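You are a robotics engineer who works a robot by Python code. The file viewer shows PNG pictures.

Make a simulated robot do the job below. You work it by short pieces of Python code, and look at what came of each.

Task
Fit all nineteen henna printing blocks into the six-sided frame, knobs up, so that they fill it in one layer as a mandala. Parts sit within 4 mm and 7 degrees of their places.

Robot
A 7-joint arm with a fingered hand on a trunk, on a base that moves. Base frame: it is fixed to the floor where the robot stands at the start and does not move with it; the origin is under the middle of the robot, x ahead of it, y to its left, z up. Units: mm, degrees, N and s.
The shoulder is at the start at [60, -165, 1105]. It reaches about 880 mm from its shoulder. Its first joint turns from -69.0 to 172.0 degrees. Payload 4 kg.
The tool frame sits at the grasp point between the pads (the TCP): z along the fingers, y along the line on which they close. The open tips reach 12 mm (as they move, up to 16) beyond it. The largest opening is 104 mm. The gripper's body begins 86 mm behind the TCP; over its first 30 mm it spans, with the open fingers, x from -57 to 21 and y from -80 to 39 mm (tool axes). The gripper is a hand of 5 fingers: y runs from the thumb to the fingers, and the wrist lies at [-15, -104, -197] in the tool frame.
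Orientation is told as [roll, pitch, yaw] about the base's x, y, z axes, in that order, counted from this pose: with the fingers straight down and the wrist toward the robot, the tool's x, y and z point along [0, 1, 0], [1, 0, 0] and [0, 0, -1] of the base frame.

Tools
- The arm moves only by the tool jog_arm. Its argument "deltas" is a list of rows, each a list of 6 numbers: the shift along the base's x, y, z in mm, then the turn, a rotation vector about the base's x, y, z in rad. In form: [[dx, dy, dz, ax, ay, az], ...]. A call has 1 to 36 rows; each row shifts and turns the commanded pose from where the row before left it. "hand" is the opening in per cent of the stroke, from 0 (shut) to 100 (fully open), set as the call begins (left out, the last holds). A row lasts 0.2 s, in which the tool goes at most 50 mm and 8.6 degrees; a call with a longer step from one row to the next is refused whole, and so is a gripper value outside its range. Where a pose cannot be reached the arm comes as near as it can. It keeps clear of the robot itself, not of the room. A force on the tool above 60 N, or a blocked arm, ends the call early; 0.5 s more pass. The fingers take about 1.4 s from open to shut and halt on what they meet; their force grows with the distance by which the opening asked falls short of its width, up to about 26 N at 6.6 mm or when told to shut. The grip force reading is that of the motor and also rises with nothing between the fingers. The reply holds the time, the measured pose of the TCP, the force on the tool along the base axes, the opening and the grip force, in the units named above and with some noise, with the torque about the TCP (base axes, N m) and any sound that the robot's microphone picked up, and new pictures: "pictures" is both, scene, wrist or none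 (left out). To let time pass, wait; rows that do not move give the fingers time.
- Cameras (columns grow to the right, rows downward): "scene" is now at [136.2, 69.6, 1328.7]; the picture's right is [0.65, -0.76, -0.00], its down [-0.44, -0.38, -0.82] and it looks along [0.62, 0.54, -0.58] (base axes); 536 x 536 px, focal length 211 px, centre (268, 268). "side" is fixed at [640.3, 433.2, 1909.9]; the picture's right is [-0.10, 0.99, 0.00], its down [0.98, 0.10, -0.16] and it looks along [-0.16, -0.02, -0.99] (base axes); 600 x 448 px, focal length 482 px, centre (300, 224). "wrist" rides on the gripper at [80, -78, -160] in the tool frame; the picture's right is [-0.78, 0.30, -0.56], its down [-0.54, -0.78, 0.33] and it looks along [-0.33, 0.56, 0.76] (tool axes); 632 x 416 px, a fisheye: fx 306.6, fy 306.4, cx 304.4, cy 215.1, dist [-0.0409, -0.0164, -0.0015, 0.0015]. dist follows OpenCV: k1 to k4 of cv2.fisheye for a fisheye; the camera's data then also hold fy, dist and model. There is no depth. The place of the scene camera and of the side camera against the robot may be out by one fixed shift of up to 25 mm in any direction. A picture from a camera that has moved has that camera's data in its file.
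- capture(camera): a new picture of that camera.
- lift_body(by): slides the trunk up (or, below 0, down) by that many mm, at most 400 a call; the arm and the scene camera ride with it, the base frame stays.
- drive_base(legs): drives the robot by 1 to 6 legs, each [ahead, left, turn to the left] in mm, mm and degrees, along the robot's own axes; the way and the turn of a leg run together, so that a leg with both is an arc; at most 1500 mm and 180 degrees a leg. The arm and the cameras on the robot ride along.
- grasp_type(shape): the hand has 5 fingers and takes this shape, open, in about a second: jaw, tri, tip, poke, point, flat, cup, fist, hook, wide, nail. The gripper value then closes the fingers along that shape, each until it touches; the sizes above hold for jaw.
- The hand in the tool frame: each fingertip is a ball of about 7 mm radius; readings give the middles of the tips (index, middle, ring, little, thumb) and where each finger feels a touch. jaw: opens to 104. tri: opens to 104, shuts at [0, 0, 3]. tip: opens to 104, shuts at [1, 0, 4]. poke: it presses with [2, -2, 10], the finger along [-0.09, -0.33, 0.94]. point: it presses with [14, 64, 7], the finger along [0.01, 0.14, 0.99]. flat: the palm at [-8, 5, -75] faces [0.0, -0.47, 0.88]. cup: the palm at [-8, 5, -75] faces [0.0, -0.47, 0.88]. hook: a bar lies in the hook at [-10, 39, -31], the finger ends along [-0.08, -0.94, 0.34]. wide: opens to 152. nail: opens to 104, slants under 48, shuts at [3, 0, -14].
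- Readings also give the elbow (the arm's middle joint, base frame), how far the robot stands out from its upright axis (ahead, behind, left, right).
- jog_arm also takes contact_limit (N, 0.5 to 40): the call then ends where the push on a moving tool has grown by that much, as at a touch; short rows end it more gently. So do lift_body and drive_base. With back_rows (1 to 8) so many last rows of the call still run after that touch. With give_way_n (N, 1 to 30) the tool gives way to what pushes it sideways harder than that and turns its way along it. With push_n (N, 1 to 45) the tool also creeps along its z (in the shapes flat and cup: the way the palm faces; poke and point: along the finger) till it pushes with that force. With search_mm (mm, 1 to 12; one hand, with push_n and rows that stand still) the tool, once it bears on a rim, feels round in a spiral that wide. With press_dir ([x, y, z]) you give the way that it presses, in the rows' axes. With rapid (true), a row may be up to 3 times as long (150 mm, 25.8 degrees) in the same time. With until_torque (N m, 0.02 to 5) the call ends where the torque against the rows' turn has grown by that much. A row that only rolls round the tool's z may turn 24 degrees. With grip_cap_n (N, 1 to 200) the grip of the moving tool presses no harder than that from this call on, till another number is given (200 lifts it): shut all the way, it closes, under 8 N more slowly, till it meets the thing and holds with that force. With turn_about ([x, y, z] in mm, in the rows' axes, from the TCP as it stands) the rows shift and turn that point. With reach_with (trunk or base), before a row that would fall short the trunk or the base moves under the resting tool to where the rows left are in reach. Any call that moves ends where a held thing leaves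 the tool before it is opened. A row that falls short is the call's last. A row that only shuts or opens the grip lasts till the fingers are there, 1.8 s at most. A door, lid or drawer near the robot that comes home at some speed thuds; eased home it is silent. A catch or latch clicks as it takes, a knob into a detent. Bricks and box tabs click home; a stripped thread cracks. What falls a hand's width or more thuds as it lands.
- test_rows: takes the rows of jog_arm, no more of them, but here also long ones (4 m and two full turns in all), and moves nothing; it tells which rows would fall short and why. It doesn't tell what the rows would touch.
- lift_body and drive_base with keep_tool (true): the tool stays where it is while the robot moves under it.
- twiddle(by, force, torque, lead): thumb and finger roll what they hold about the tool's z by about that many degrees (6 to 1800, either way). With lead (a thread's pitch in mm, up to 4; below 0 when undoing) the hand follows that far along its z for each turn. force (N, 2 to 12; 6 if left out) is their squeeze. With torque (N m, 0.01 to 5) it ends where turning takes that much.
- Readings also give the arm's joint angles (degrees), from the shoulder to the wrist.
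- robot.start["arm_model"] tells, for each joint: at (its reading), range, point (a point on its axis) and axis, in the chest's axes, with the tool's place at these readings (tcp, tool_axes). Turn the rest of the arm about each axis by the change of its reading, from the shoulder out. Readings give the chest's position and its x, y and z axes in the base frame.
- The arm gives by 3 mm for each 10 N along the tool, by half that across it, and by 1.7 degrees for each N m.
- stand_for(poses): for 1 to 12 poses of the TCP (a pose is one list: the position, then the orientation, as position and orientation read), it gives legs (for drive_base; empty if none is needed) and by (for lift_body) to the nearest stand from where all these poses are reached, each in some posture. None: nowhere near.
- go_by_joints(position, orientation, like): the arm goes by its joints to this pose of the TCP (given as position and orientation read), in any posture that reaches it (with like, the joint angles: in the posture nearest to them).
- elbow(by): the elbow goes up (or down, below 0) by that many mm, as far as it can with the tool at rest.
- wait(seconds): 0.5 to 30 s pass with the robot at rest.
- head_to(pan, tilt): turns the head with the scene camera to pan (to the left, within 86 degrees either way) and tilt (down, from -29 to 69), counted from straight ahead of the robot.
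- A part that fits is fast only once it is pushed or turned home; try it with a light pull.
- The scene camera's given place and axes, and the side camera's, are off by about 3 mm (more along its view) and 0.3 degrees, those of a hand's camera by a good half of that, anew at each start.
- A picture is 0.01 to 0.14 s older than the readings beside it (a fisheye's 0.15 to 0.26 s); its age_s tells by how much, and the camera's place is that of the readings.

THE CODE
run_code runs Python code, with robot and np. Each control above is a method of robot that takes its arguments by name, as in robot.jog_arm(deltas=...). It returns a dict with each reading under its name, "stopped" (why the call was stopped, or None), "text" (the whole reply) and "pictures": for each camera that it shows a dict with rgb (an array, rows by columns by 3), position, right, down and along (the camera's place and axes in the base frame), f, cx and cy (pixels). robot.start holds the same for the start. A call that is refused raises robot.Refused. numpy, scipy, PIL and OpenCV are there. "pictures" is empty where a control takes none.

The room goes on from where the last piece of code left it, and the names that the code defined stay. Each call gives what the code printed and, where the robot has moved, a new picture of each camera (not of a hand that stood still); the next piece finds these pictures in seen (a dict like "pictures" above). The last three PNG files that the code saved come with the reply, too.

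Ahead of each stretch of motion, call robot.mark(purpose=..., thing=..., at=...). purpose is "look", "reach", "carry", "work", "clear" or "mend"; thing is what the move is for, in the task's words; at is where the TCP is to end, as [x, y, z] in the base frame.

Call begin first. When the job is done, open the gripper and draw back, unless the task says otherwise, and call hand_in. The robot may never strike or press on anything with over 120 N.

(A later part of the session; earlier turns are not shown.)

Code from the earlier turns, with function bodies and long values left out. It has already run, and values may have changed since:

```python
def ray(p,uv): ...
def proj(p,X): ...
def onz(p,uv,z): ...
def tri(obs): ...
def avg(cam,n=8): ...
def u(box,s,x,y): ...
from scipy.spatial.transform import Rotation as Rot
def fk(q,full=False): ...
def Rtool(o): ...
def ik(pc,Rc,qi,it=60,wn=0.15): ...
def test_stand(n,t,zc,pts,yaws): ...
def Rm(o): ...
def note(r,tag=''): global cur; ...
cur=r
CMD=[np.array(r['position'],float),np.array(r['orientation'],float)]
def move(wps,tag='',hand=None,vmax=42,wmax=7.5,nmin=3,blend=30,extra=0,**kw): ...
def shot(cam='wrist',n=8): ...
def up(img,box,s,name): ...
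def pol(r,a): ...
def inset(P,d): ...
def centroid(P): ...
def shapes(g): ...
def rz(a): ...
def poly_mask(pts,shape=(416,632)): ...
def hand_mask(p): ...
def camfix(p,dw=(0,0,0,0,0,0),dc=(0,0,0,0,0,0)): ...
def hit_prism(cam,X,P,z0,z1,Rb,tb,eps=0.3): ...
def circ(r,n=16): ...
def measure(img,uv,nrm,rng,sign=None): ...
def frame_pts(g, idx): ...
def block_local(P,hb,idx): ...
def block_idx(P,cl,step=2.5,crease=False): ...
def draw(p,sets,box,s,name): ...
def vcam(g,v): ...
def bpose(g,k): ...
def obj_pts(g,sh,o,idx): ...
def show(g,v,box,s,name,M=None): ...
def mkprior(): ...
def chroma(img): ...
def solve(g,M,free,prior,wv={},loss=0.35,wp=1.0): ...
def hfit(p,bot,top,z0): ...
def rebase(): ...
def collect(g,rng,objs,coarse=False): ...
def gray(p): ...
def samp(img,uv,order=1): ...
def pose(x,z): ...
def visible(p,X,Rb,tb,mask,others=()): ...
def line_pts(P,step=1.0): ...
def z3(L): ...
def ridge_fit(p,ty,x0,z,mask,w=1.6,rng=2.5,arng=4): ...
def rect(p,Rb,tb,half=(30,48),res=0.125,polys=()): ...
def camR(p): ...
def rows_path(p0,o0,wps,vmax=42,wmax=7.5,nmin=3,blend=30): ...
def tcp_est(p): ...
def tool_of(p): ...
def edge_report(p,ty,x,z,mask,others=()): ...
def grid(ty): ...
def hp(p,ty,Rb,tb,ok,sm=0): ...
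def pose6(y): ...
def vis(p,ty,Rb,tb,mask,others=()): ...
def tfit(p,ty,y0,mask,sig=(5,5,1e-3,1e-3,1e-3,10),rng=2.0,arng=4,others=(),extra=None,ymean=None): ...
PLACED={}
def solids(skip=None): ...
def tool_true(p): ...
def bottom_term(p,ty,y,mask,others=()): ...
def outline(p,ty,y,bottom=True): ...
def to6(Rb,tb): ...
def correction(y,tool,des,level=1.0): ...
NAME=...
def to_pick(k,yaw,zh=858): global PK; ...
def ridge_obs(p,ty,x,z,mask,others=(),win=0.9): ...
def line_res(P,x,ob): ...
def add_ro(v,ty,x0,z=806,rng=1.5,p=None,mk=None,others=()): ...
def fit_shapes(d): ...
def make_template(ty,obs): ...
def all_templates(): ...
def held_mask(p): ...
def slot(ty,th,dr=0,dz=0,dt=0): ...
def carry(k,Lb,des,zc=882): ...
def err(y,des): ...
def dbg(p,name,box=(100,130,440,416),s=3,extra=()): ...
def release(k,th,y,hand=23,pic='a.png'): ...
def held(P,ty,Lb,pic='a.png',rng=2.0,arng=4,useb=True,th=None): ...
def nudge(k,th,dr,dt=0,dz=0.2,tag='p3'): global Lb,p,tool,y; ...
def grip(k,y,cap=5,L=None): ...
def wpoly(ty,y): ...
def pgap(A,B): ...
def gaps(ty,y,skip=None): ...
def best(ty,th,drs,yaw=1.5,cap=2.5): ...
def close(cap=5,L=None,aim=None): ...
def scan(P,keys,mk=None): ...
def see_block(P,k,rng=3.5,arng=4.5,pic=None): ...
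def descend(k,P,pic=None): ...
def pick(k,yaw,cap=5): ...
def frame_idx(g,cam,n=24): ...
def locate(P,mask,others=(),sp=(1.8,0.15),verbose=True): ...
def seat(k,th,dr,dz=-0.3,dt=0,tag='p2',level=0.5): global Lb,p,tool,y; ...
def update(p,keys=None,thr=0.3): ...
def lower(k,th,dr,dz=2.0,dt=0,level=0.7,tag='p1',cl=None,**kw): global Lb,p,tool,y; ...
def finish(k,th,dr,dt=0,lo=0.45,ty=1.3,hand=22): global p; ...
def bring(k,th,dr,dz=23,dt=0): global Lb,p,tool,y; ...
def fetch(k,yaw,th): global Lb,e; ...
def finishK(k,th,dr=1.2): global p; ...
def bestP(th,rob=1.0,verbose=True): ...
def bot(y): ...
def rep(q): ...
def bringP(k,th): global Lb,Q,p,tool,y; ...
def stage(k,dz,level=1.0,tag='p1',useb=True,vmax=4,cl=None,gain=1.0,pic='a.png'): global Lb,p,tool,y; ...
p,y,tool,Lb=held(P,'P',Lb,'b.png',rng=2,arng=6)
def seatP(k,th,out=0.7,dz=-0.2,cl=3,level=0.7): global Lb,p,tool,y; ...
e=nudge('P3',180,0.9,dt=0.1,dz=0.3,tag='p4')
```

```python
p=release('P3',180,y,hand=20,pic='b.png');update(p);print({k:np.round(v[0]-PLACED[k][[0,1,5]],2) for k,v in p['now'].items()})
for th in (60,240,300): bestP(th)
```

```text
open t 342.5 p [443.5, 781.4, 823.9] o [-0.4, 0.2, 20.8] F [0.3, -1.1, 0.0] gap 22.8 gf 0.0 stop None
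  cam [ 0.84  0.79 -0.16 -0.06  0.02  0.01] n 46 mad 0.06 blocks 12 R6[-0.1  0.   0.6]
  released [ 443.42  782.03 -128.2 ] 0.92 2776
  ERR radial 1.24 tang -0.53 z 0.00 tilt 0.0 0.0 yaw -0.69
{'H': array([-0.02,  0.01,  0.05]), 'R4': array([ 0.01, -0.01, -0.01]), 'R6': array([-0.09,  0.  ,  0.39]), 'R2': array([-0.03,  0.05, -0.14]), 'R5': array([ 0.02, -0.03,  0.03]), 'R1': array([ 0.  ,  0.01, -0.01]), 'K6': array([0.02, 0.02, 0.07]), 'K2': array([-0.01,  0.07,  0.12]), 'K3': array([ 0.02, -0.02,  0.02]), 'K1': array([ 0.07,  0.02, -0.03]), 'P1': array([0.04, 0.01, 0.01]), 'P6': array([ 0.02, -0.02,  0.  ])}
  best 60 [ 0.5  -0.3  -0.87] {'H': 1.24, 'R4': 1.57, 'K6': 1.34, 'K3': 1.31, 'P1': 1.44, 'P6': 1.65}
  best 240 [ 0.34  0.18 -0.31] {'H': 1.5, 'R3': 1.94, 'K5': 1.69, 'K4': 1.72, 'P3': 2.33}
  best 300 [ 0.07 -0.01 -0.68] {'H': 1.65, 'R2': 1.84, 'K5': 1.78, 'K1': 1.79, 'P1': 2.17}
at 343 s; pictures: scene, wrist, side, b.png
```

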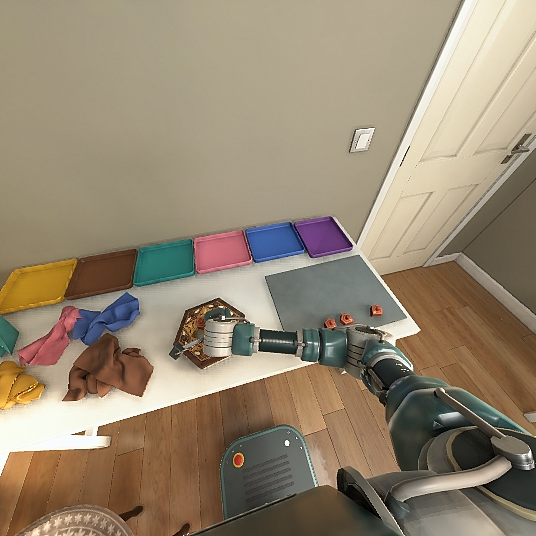

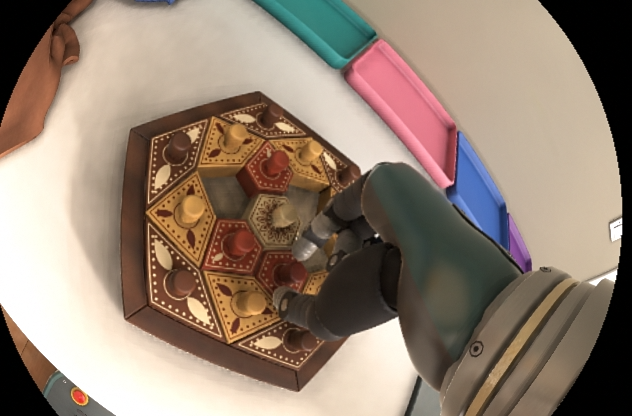

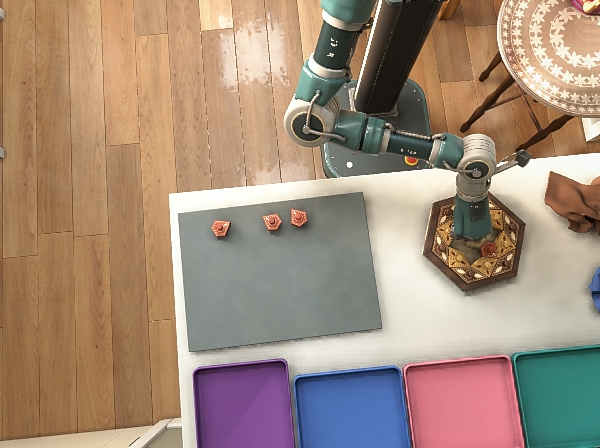

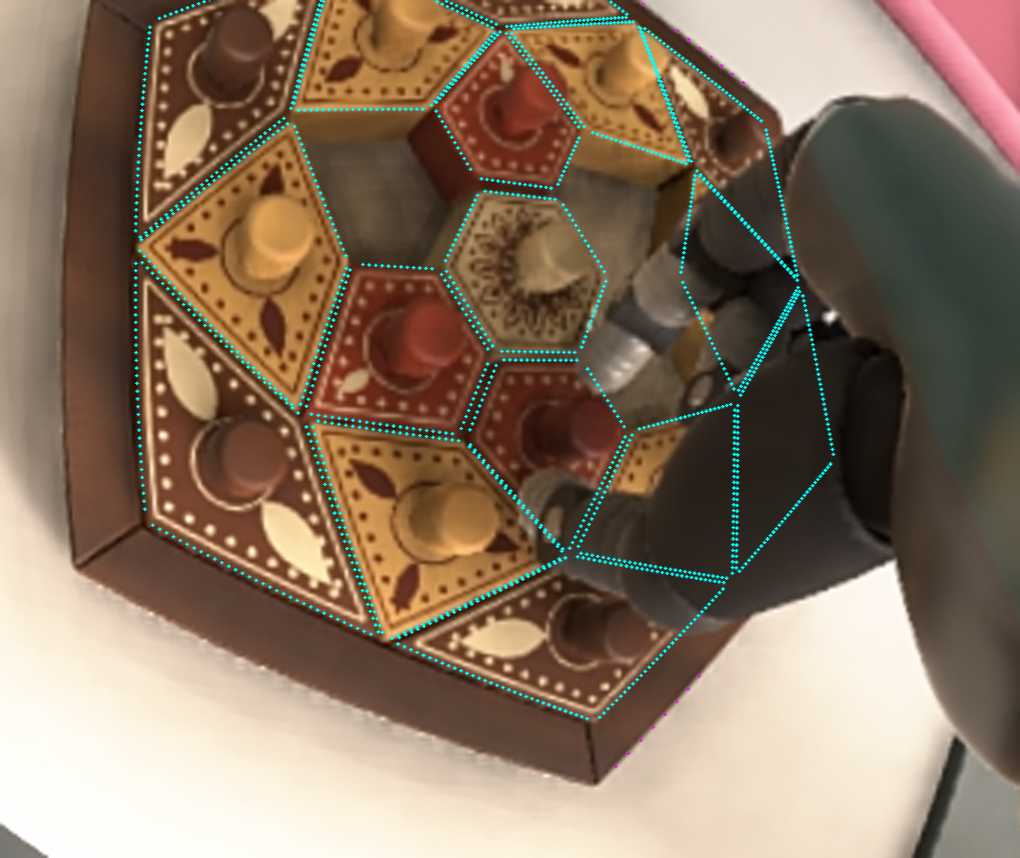

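```python
Lb=pick('P2',37)
```

```text
hoverP2 t 347.5 p [504.8, 228.5, 856.7] o [-0.1, 0.1, 36.7] F [0.6, -1.0, -0.2] gap 22.6 gf 0.0 stop None
  P2 [506.32 229.53 805.82 128.  ] ncc 0.91 4288 in tool [-0.08  1.67 52.24]
downP2 t 349.3 p [506.1, 229.9, 823.0] o [-0.1, 0.1, 36.7] F [-0.2, -0.5, 0.9] gap 22.6 gf 0.1 stop None
  P2 [507.49 228.76 806.18 128.27] ncc 0.95 2568 in tool [-1.4  -0.29 17.58]
close t 351.0 p [506.2, 230.4, 821.2] o [-0.1, 0.1, 36.7] F [0.4, -0.2, -0.4] gap 11.2 gf 5.1 stop None
   [1.4, 13.3, 4.0] [-0.2, -12.0, 3.2] [[1.1, 6.6, 5.6], None, None, None, [-0.1, -6.0, 2.9]]
  on closing [ 1.28  0.55  0.02 -0.05 -0.13  1.62] 0.96 2437 in tool [-1.22  1.12 17.54]
at 351 s; pictures: scene, wrist, side, a.png
```

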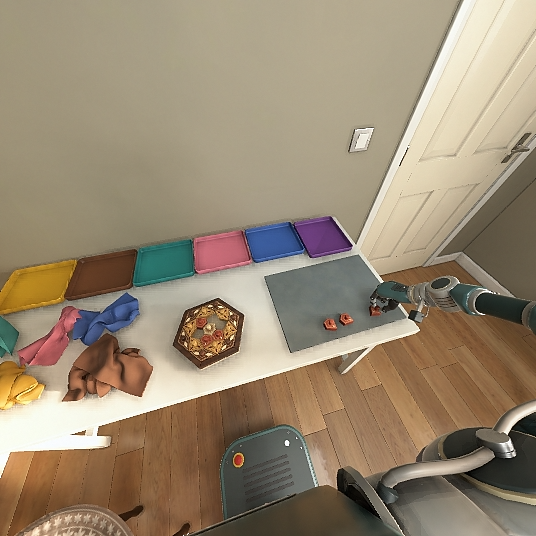

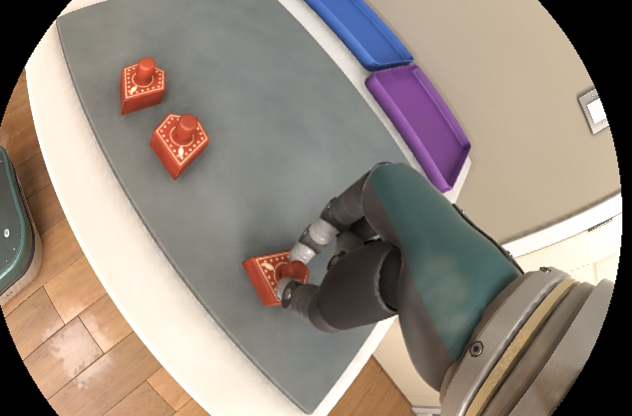

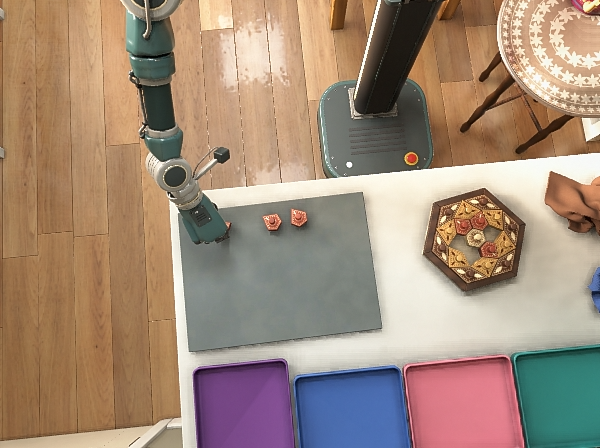

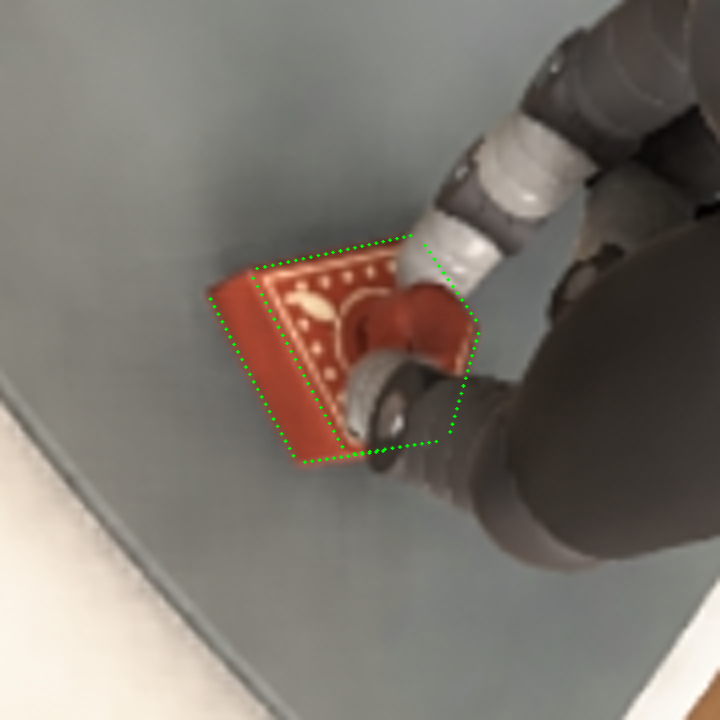

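```python
d,g=bringP('P2',60)
```

```text
best 60 [ 0.5  -0.3  -0.87] {'H': 1.24, 'R4': 1.57, 'K6': 1.34, 'K3': 1.31, 'P1': 1.44, 'P6': 1.65}
  place yaw 18.5
carryP2 t 356.4 p [450.9, 850.2, 855.9] o [-0.1, 0.3, 18.7] F [0.7, -0.8, -0.3] gap 11.2 gf 4.8 stop None
  cam [-1.54  1.4  -0.14 -0.19  0.01 -0.1 ] n 57 mad 0.12 blocks 12 
  held [452.99 851.49 838.11  -0.44   0.43 112.7 ] ncc 0.94 n 2483 +bottom [452.88 851.54 838.13   0.42   0.68 112.7 ] 20 in tool [-0.76  0.74 17.54]
  turned in hand [ 0.42  0.78 -0.93]
  best 60 [ 0.49 -0.29 -0.85] {'H': 1.22, 'R4': 1.56, 'K6': 1.33, 'K3': 1.3, 'P1': 1.44, 'P6': 1.65}
  off [-0.56  1.83 29.53  0.42  0.68  1.07] bottom gaps {'H': 3.13, 'R4': -0.59, 'K6': -0.01, 'K3': -0.35, 'P1': 2.3, 'P6': 2.66} top min -0.36
at 356 s; pictures: scene, wrist, side, b.png
```

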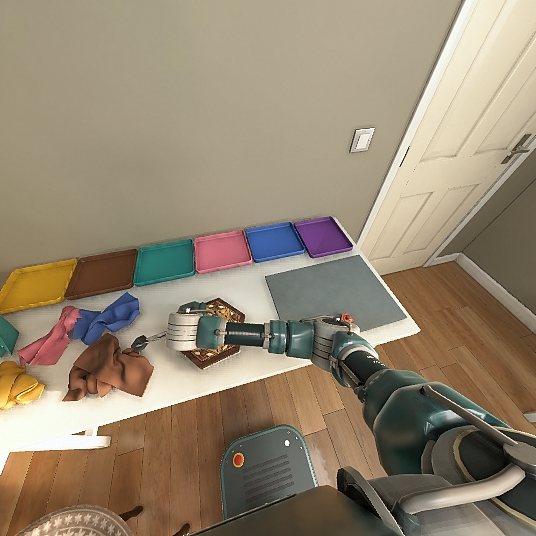

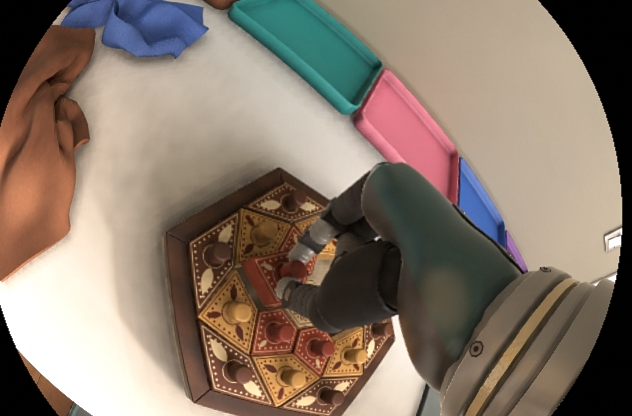

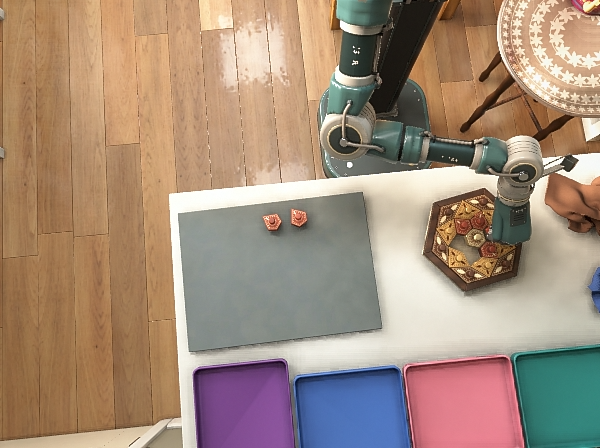

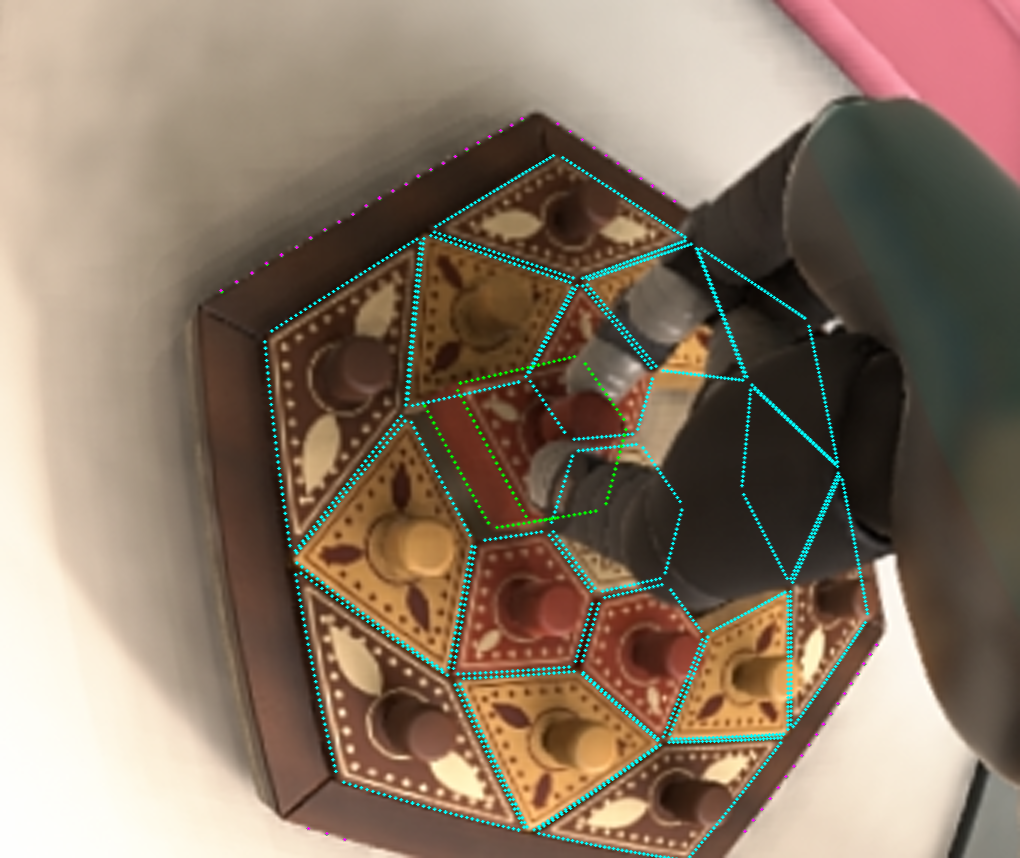

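```python
d,g=stage('P2',20.6,pic='b.png',gain=0.85)
if g>0.5:
    d,g=stage('P2',13,level=0.5,useb=False,vmax=2.2,cl=2,gain=0.7,tag='p2')
```

```text
shift [ 0.28 -1.41 -8.95] turn [-0.42 -0.68 -0.91]
inP2 t 357.9 p [452.0, 848.0, 846.5] o [-0.8, -0.2, 17.6] F [-0.1, 0.3, -0.1] gap 10.8 gf 5.0 stop None
  cam [ 0.41  1.27 -0.48 -0.23 -0.04 -0.05] n 52 mad 0.15 blocks 12 
  held [453.79 848.14 829.23  -0.5    0.55 118.58] ncc 0.90 n 2443 +bottom [453.76 848.14 829.23  -0.33   0.61 118.51] 19 in tool [-1.77  0.68 17.57]
  turned in hand [ 0.48 -0.13 -6.93] F [-0.12, 0.16, -0.3]
  off [ 0.32 -1.56 20.63 -0.33  0.61  6.88] bottom gaps {'H': -1.59, 'R4': 3.96, 'K6': 1.41, 'K3': -0.44, 'P1': 0.12, 'P6': -0.57} top min -1.56
at 358 s; pictures: scene, wrist, side, b.png
```

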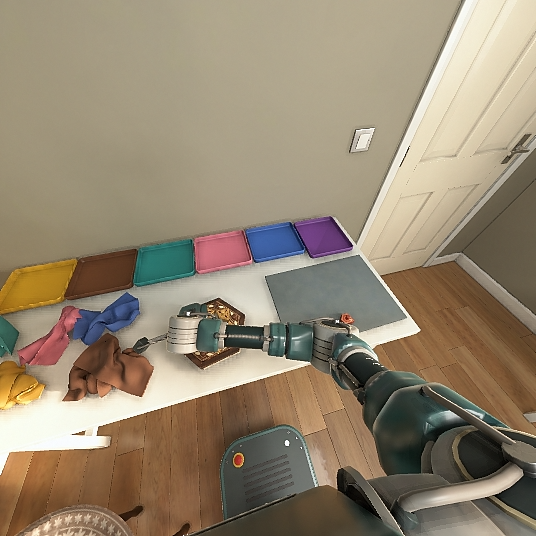

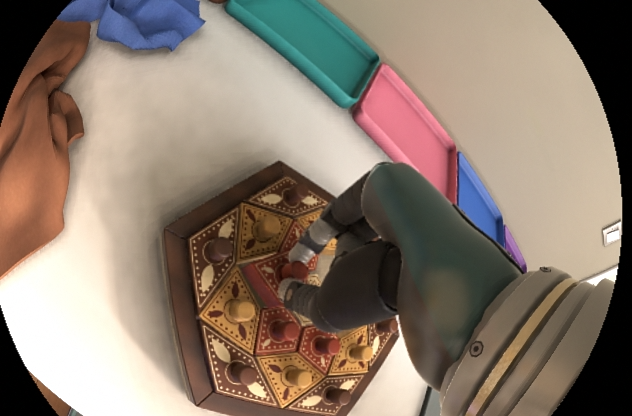

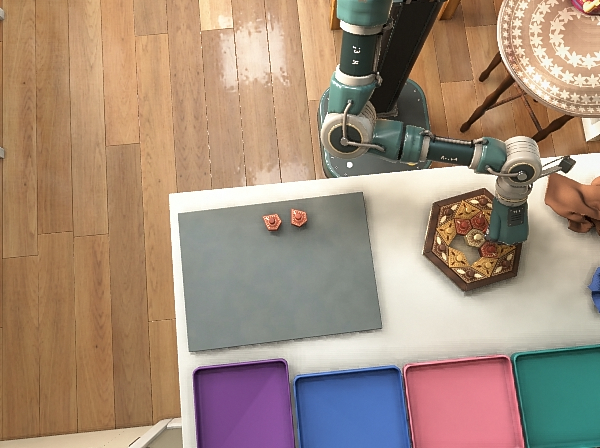

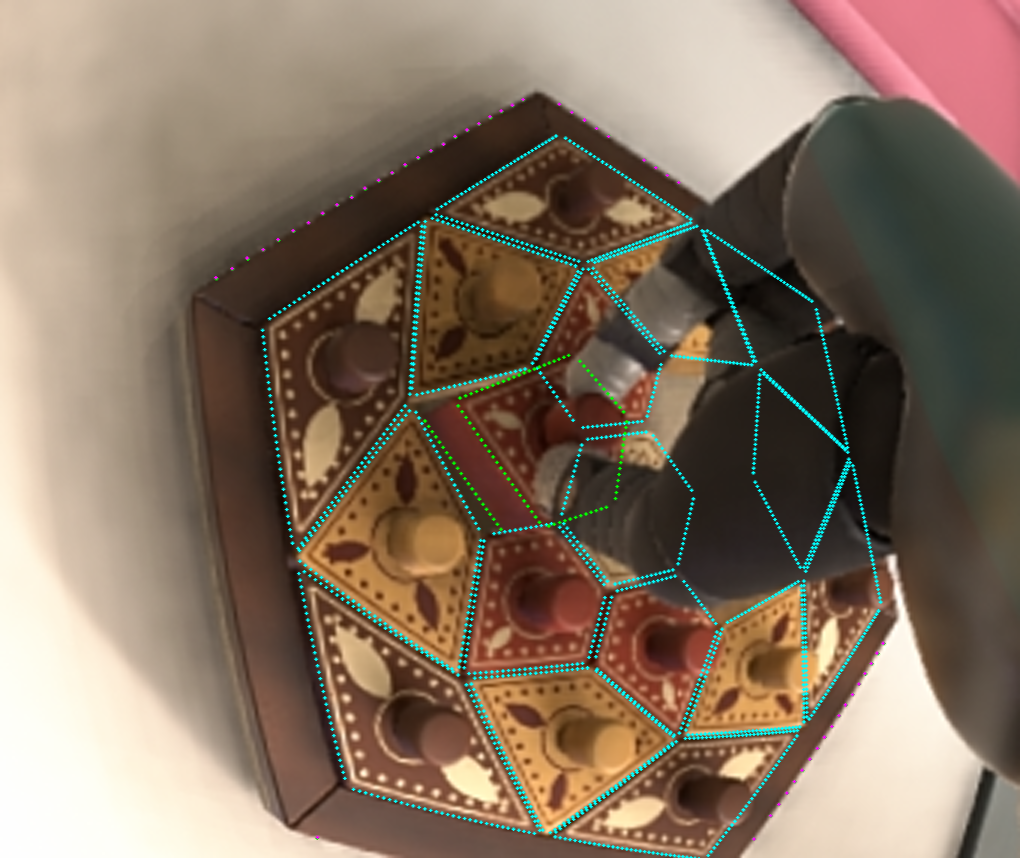

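```python
print(cur['text'])
P=shot(n=10);p,y,tool,Lb=held(P,'P',Lb,'b.png',rng=2,arng=6);d,g=rep(Q)
up(P['rgb'],(230,210,360,340),7,'a.png')
```

```text
time: 357.9
position: [452.0, 848.0, 846.5]
orientation: [-0.8, -0.2, 17.6]
ft_force: [-0.1, 0.3, -0.1]
mean force: [-0.12, 0.16, -0.3]
ft_torque: [0.01, 0.0, 0.01]
finger_gap: 10.8
gripper_force: 5.0
shape: tip
fingertips: [[1.4, 13.3, 4.0], [-7.4, -1.8, -56.7], [-24.5, -4.7, -63.8], [-37.4, -6.7, -68.7], [-0.4, -12.4, 2.6]]
touch: [[0.4, 7.4, 3.7], -, -, -, [-0.4, -6.0, 3.2]]
joint angles: [37.0, 10.6, -73.2, 94.9, 3.7, -81.9, 68.0]
elbow: [313.2, 489.2, 1027.1]
joints allow a turn about the tool's z of: [70.0, -210.0]
trunk travel left (down, up): [-789.0, 121.0]
robot x, y, heading: [9.8, 635.8, 11.7]
stands out: [520.0, 240.0, 240.0, 273.0]
chest position: [12.9, 636.4, 1293.3]
chest axes: [[0.9792, 0.2027, -0.0022], [-0.2027, 0.9792, 0.001], [0.0024, -0.0005, 1.0]]
head pan, tilt: [-15.1, 50.0]
  cam [ 0.41  1.27 -0.48 -0.23 -0.04 -0.05] n 52 mad 0.14 blocks 12 
  held [453.81 848.14 829.23  -0.71   0.64 118.57] ncc 0.90 n 2444 +bottom [453.77 848.15 829.22  -0.48   0.76 118.52] 19 in tool [-1.77  0.69 17.58]
  off [ 0.34 -1.56 20.62 -0.48  0.76  6.89] bottom gaps {'H': -1.62, 'R4': 4.0, 'K6': 1.47, 'K3': -0.46, 'P1': 0.16, 'P6': -0.63} top min -1.56
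at 358 s; pictures: b.png, a.png
```

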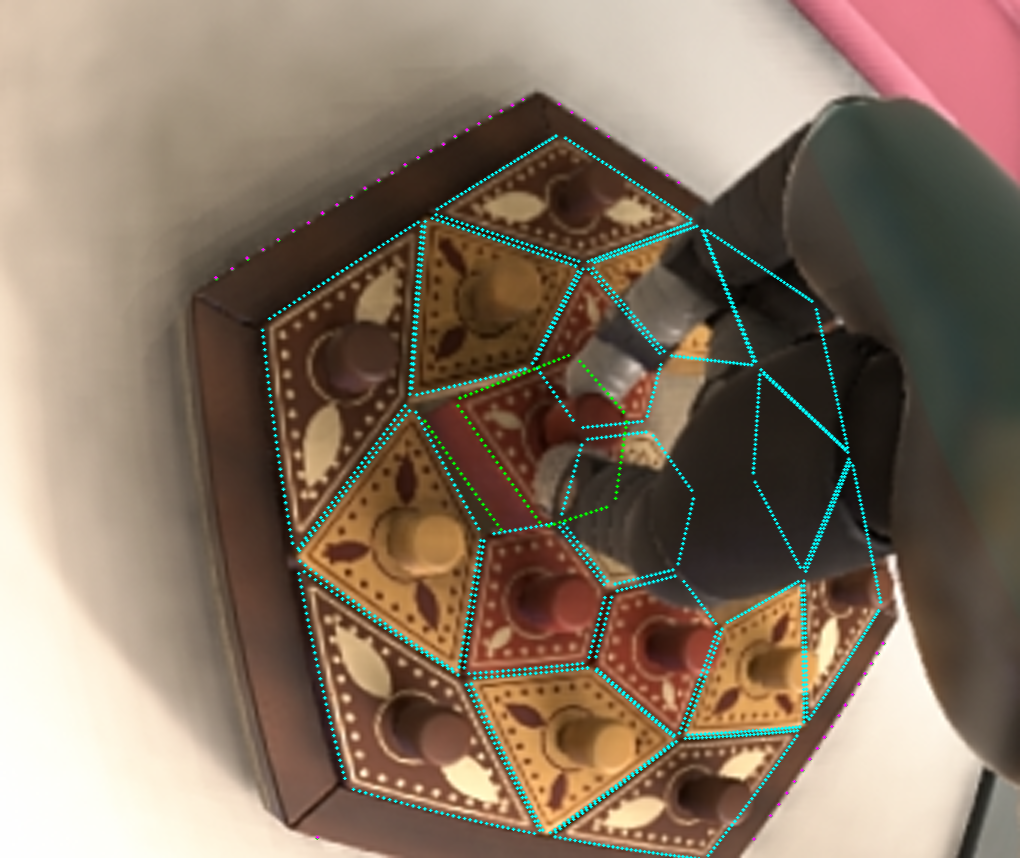

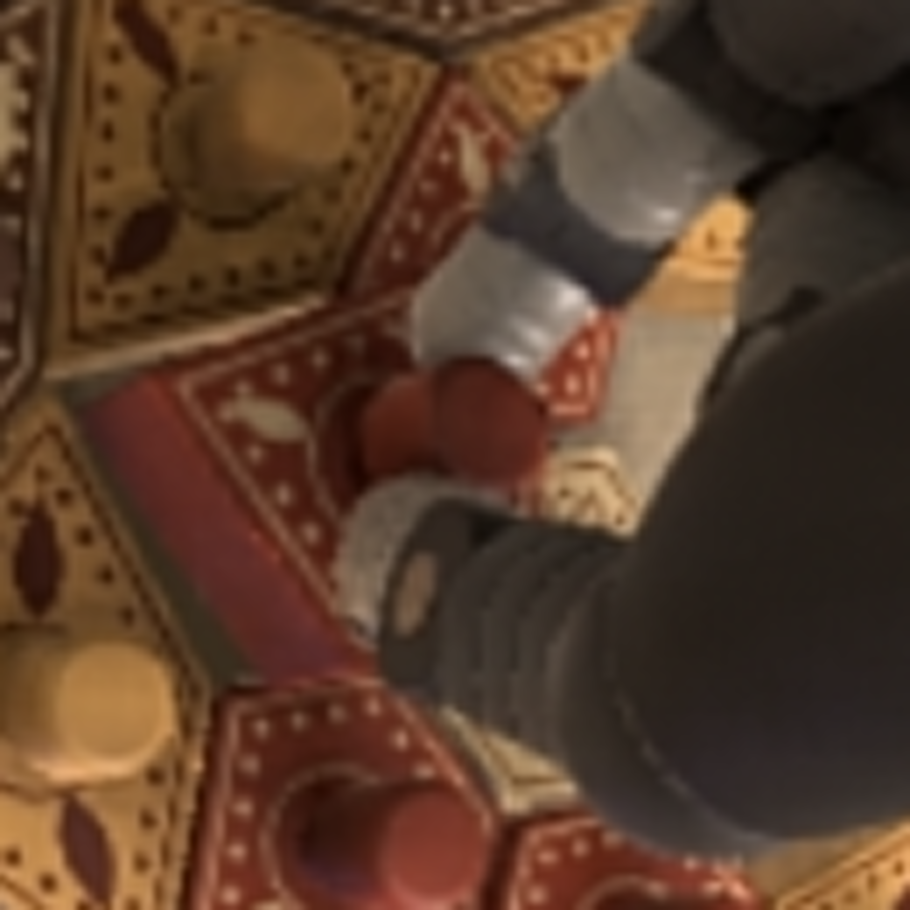

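```python
d,g=stage('P2',20.2,pic='b.png',gain=0.9,level=0.7)
if g>0.5:
    d,g=stage('P2',13,level=0.5,useb=False,vmax=2.2,cl=2,gain=0.7,tag='p2')
```

```text
shift [-0.29  1.46 -0.42] turn [ 0.28 -0.56 -6.2 ]
inP2 t 359.2 p [452.0, 849.8, 845.6] o [-0.6, -0.8, 11.1] F [-0.5, 0.5, -1.0] gap 10.8 gf 4.9 stop None
  cam [-1.27  0.78 -0.37 -0.16 -0.06  0.02] n 52 mad 0.14 blocks 13 P1[ 0.  -0.1  0.5]
  held [454.   849.93 827.98  -0.49  -0.1  110.39] ncc 0.94 n 2462 +bottom [454.04 849.91 827.97  -0.72  -0.11 110.45] 20 in tool [-1.43  0.76 17.57]
  turned in hand [-0.   -0.54  1.77] F [0.4, 0.1, -0.23]
  off [ 0.6   0.2  19.37 -0.72 -0.11 -1.18] bottom gaps {'H': 0.76, 'R4': 2.15, 'K6': 0.61, 'K3': 1.86, 'P1': 0.78, 'P6': 1.83} top min 0.43
  shift [-0.42 -0.27 -6.36] turn [0.36 0.07 0.83]
time: 360.8
position: [451.6, 848.8, 841.2]
orientation: [-0.1, -0.9, 12.0]
ft_force: [-0.8, 0.1, -0.9]
ft_torque: [-0.01, 0.01, -0.01]
finger_gap: 11.4
gripper_force: 4.3
shape: tip
fingertips: [[1.4, 13.3, 4.0], [-7.4, -1.8, -56.7], [-24.5, -4.7, -63.8], [-37.4, -6.7, -68.7], [-0.3, -11.8, 3.0]]
touch: [[0.9, 7.8, 4.4], -, -, -, [0.6, -6.7, 2.9]]
joint angles: [35.3, 8.8, -72.5, 93.5, 0.1, -84.2, 72.4]
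elbow: [304.5, 496.7, 1020.2]
joints allow a turn about the tool's z of: [60.0, -220.0]
trunk travel left (down, up): [-789.0, 121.0]
robot x, y, heading: [9.8, 635.8, 11.7]
stands out: [518.0, 240.0, 240.0, 262.0]
chest position: [12.8, 636.6, 1293.3]
chest axes: [[0.9792, 0.2028, -0.0022], [-0.2028, 0.9792, 0.0009], [0.0023, -0.0004, 1.0]]
head pan, tilt: [-15.1, 50.0]
stopped in row 6: the force on the tool changed by as much as was asked; the commanded pose now lies on the row's line, as far along as the tool got
inP2 t 360.8 p [451.6, 848.8, 841.2] o [-0.1, -0.9, 12.0] F [-0.8, 0.1, -0.9] gap 11.4 gf 4.3 stop stopped in row 6: the force on the tool changed by as much as was asked; the commanded pose now lies on the row's line, as far along as the tool got
  cam [-0.45 -0.15 -1.87 -0.12  0.02  0.01] n 49 mad 0.12 blocks 13 P1[ 0.  -0.1  0.4]
  held [453.54 849.79 823.95   1.2    3.75 106.57] ncc 0.94 n 2492 in tool [-0.66  0.56 17.6 ]
  turned in hand [3.44 1.89 4.54] F None
  off [ 0.1   0.09 15.35  1.2   3.75 -5.06] bottom gaps {'H': 1.14, 'R4': 1.33, 'K6': -0.3, 'K3': -0.79, 'P1': 1.91, 'P6': 0.54} top min -0.55
at 361 s; pictures: scene, wrist, side, b.png, a.png
```

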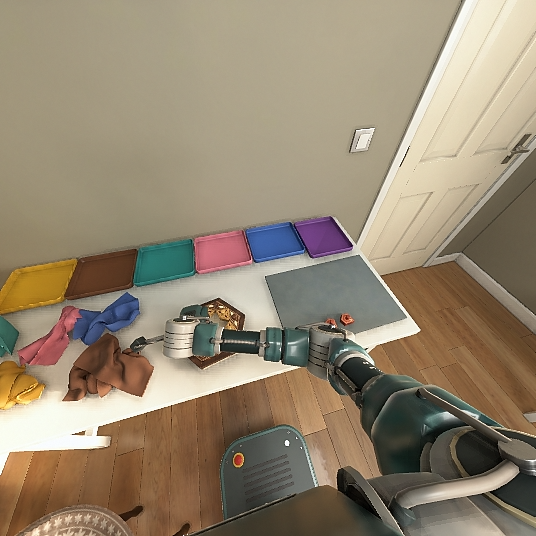

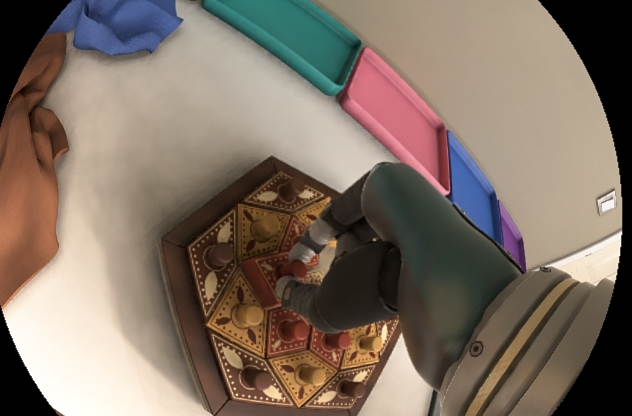

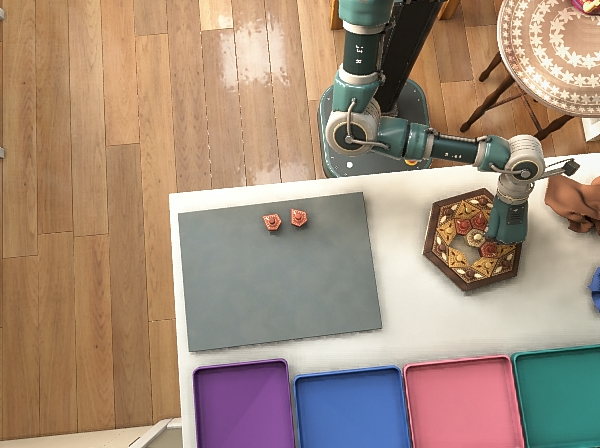

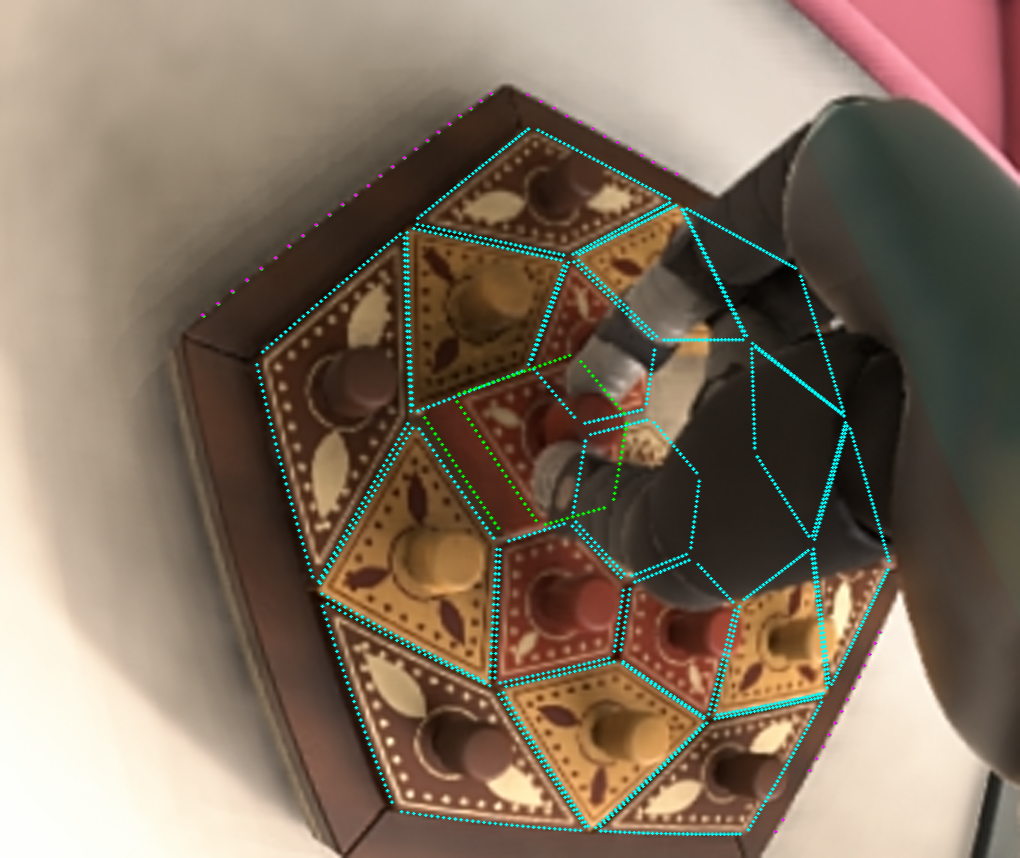

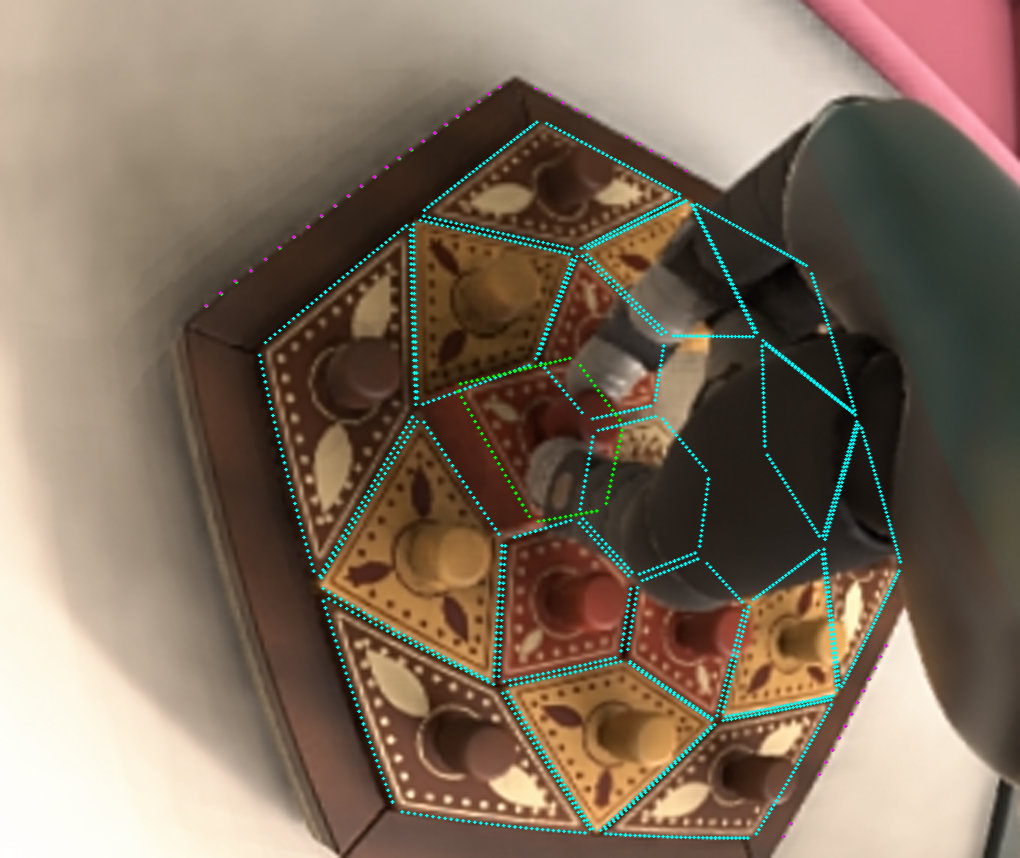

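```python
des=Q+[0,0,10,0,0,0];dd=y-des;dd[5]=(dd[5]+180)%360-180;des[5]+=0.25*dd[5];R0=Lb[0]
pn,on=correction(y,tool,des,level=0.75)
r=move([(np.r_[pn[:2],CMD[0][2]-0.6],on),(pn,on)],'inP2',vmax=2.0,wmax=2.5,blend=0.8,extra=2,contact_limit=3)
P=shot(n=12);p,y,tool,Lb=held(P,'P',Lb,'a.png',rng=2,arng=6,useb=False);print('  turned in hand',np.degrees(Rot.from_matrix(Lb[0]@R0.T).as_rotvec()),'F',r.get('mean force'));d,g=rep(Q)
```

```text
shift [-1.02  0.05 -5.43] turn [-0.75 -2.86  3.79]
time: 363.1
position: [450.9, 848.4, 839.4]
orientation: [-1.4, -3.5, 16.0]
ft_force: [-0.5, -0.7, 5.4]
ft_torque: [0.0, 0.05, 0.0]
finger_gap: 11.7
gripper_force: 5.2
shape: tip
fingertips: [[1.5, 12.8, 3.3], [-7.4, -1.8, -56.7], [-24.5, -4.7, -63.8], [-37.4, -6.7, -68.7], [0.1, -11.0, 2.4]]
touch: [[0.8, 9.0, 2.4], -, -, -, [1.4, -8.9, 7.3]]
joint angles: [35.4, 9.9, -74.5, 94.2, -2.1, -81.7, 70.8]
elbow: [304.4, 486.3, 1019.8]
joints allow a turn about the tool's z of: [60.0, -220.0]
trunk travel left (down, up): [-789.0, 121.0]
robot x, y, heading: [9.8, 635.8, 11.7]
stands out: [514.0, 240.0, 240.0, 269.0]
chest position: [11.5, 636.1, 1294.8]
chest axes: [[0.9793, 0.2026, -0.0016], [-0.2026, 0.9793, 0.0013], [0.0018, -0.0009, 1.0]]
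head pan, tilt: [-15.1, 50.0]
stopped in row 9: the force on the tool changed by as much as was asked; the commanded pose now lies on the row's line, as far along as the tool got
inP2 t 363.1 p [450.9, 848.4, 839.4] o [-1.4, -3.5, 16.0] F [-0.5, -0.7, 5.4] gap 11.7 gf 5.2 stop stopped in row 9: the force on the tool changed by as much as was asked; the commanded pose now lies on the row's line, as far along as the tool got
  cam [-1.01  1.55 -2.43 -0.19 -0.07 -0.  ] n 68 mad 0.12 blocks 12 K3[ 1.3 -0.7  1.2] P6[ 0.2 -1.3 -0. ]
  held [453.09 849.26 821.14   1.54   6.35 113.89] ncc 0.94 n 2494 in tool [-0.94  0.08 17.61]
  turned in hand [ 4.8   3.04 -3.24] F None
  off [-0.35 -0.45 12.54  1.54  6.35  2.25] bottom gaps {'H': 1.73, 'R4': 1.27, 'K6': 2.16, 'K3': -1.75, 'P1': 3.42, 'P6': -0.01} top min 0.3
at 363 s; pictures: scene, wrist, side, a.png
```

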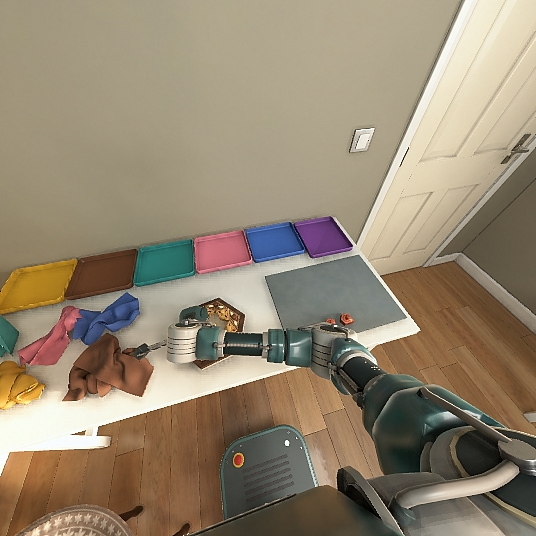

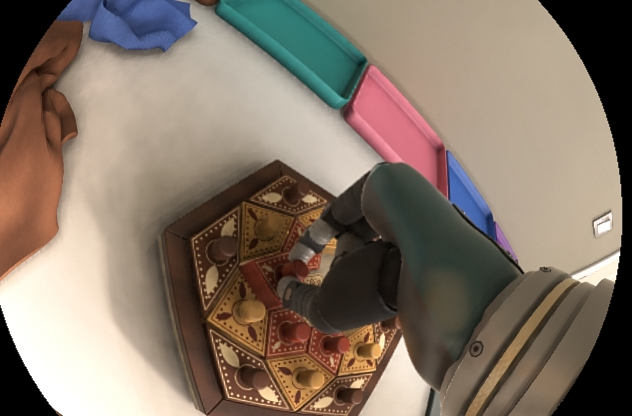

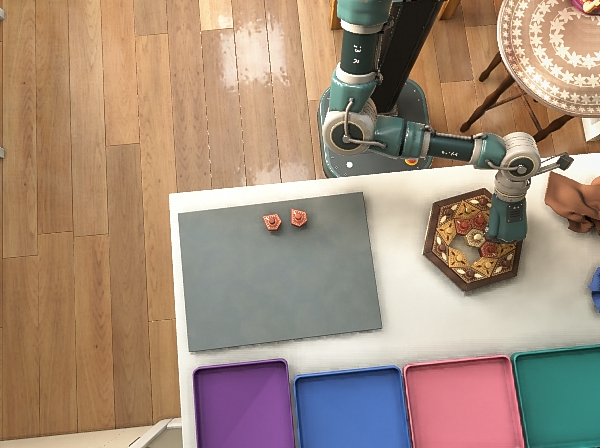

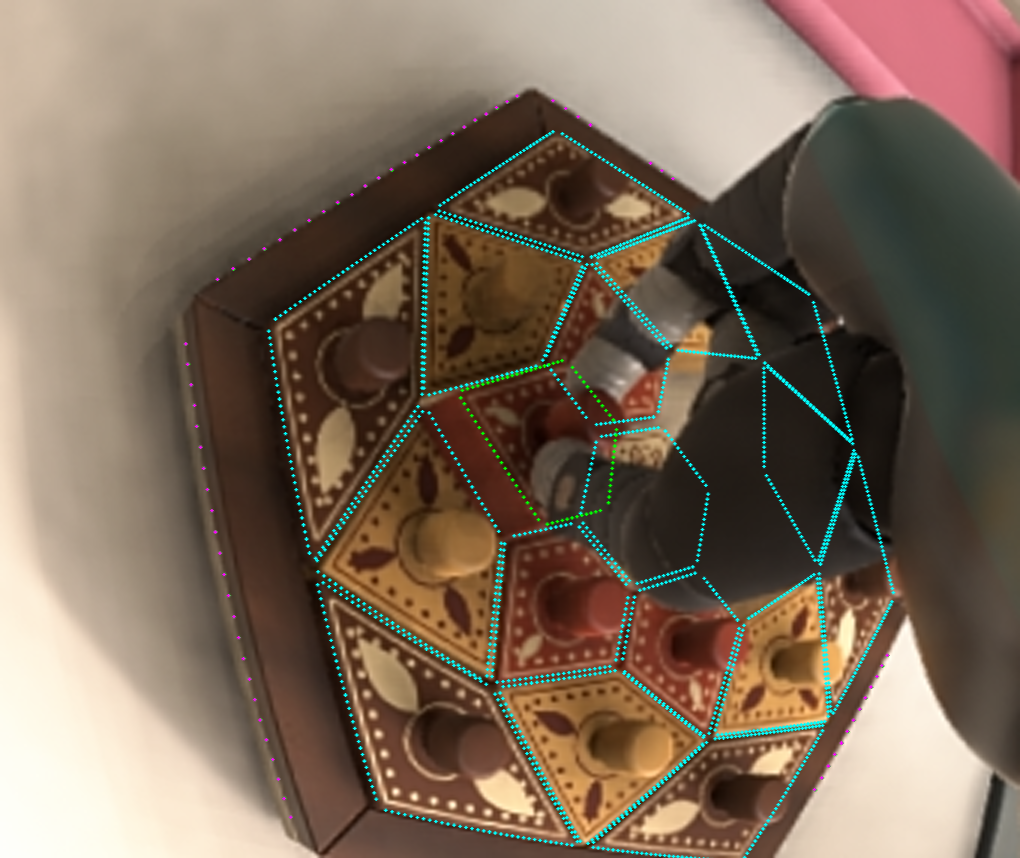

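```python
robot.mark(purpose='mend',thing=NAME['P'],at=[float(CMD[0][0]),float(CMD[0][1]),float(CMD[0][2]+10.5)])
R0=Lb[0]
r=move([(CMD[0]+[0,0,10.5],CMD[1])],'up',vmax=3,extra=2)
P=shot(n=12);p,y,tool,Lb=held(P,'P',Lb,'a.png',rng=2.5,arng=6,useb=True);print('  turned in hand',np.degrees(Rot.from_matrix(Lb[0]@R0.T).as_rotvec()),'F',r.get('mean force'));d,g=rep(Q)
print(r['fingertips'],r['touch'])
print({k:(np.round(v[0]-PLACED[k][[0,1,5]],2),round(v[1],2)) for k,v in p['now'].items()})
```

```text
up t 365.4 p [451.3, 849.8, 848.3] o [-1.5, -3.6, 16.0] F [-0.6, 0.6, -0.4] gap 10.2 gf 5.1 stop None
  cam [-0.79  2.59 -0.8  -0.12 -0.1  -0.08] n 74 mad 0.10 blocks 12 K3[ 1.2 -0.7  1.5] P6[ 0.2 -1.3 -0. ]
  held [452.87 849.68 830.39   1.64   3.86 114.37] ncc 0.95 n 2300 +bottom [452.71 849.76 830.48   1.95   4.55 114.43] 20 in tool [-0.46 -0.15 17.46]
  turned in hand [-1.89  0.04 -0.42] F [0.63, 0.04, -0.2]
  off [-0.73  0.05 21.88  1.95  4.55  2.8 ] bottom gaps {'H': 2.14, 'R4': 0.74, 'K6': 1.39, 'K3': -1.94, 'P1': 3.22, 'P6': 0.52} top min -0.4
[[1.8, 10.6, 4.6], [-7.4, -1.8, -56.7], [-24.5, -4.7, -63.8], [-37.4, -6.7, -68.7], [0.6, -13.1, 2.9]] [[2.0, 6.3, 3.3], None, None, None, [-0.2, -7.1, 3.5]]
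{'R4': (array([0.07, 0.07, 0.02]), 1), 'R6': (array([-0.1 ,  0.06,  0.23]), 1), 'R3': (array([ 0.14, -0.11, -0.29]), 0.87), 'R5': (array([-0.01, -0.02,  0.01]), 1), 'R1': (array([-0.03, -0.06,  0.04]), 1), 'K6': (array([-0.09, -0.02, -0.05]), 1), 'K2': (array([-0.01, -0.03,  0.11]), 1), 'K4': (array([0.04, 0.03, 0.06]), 1), 'K3': (array([ 1.19, -0.73,  1.52]), 1), 'P1': (array([-0.01, -0.1 ,  0.33]), 0.48), 'P6': (array([ 0.19, -1.26, -0.04]), 1), 'P3': (array([ 0.03,  0.06, -0.02]), 1)}
at 365 s; pictures: scene, wrist, side, a.png
```

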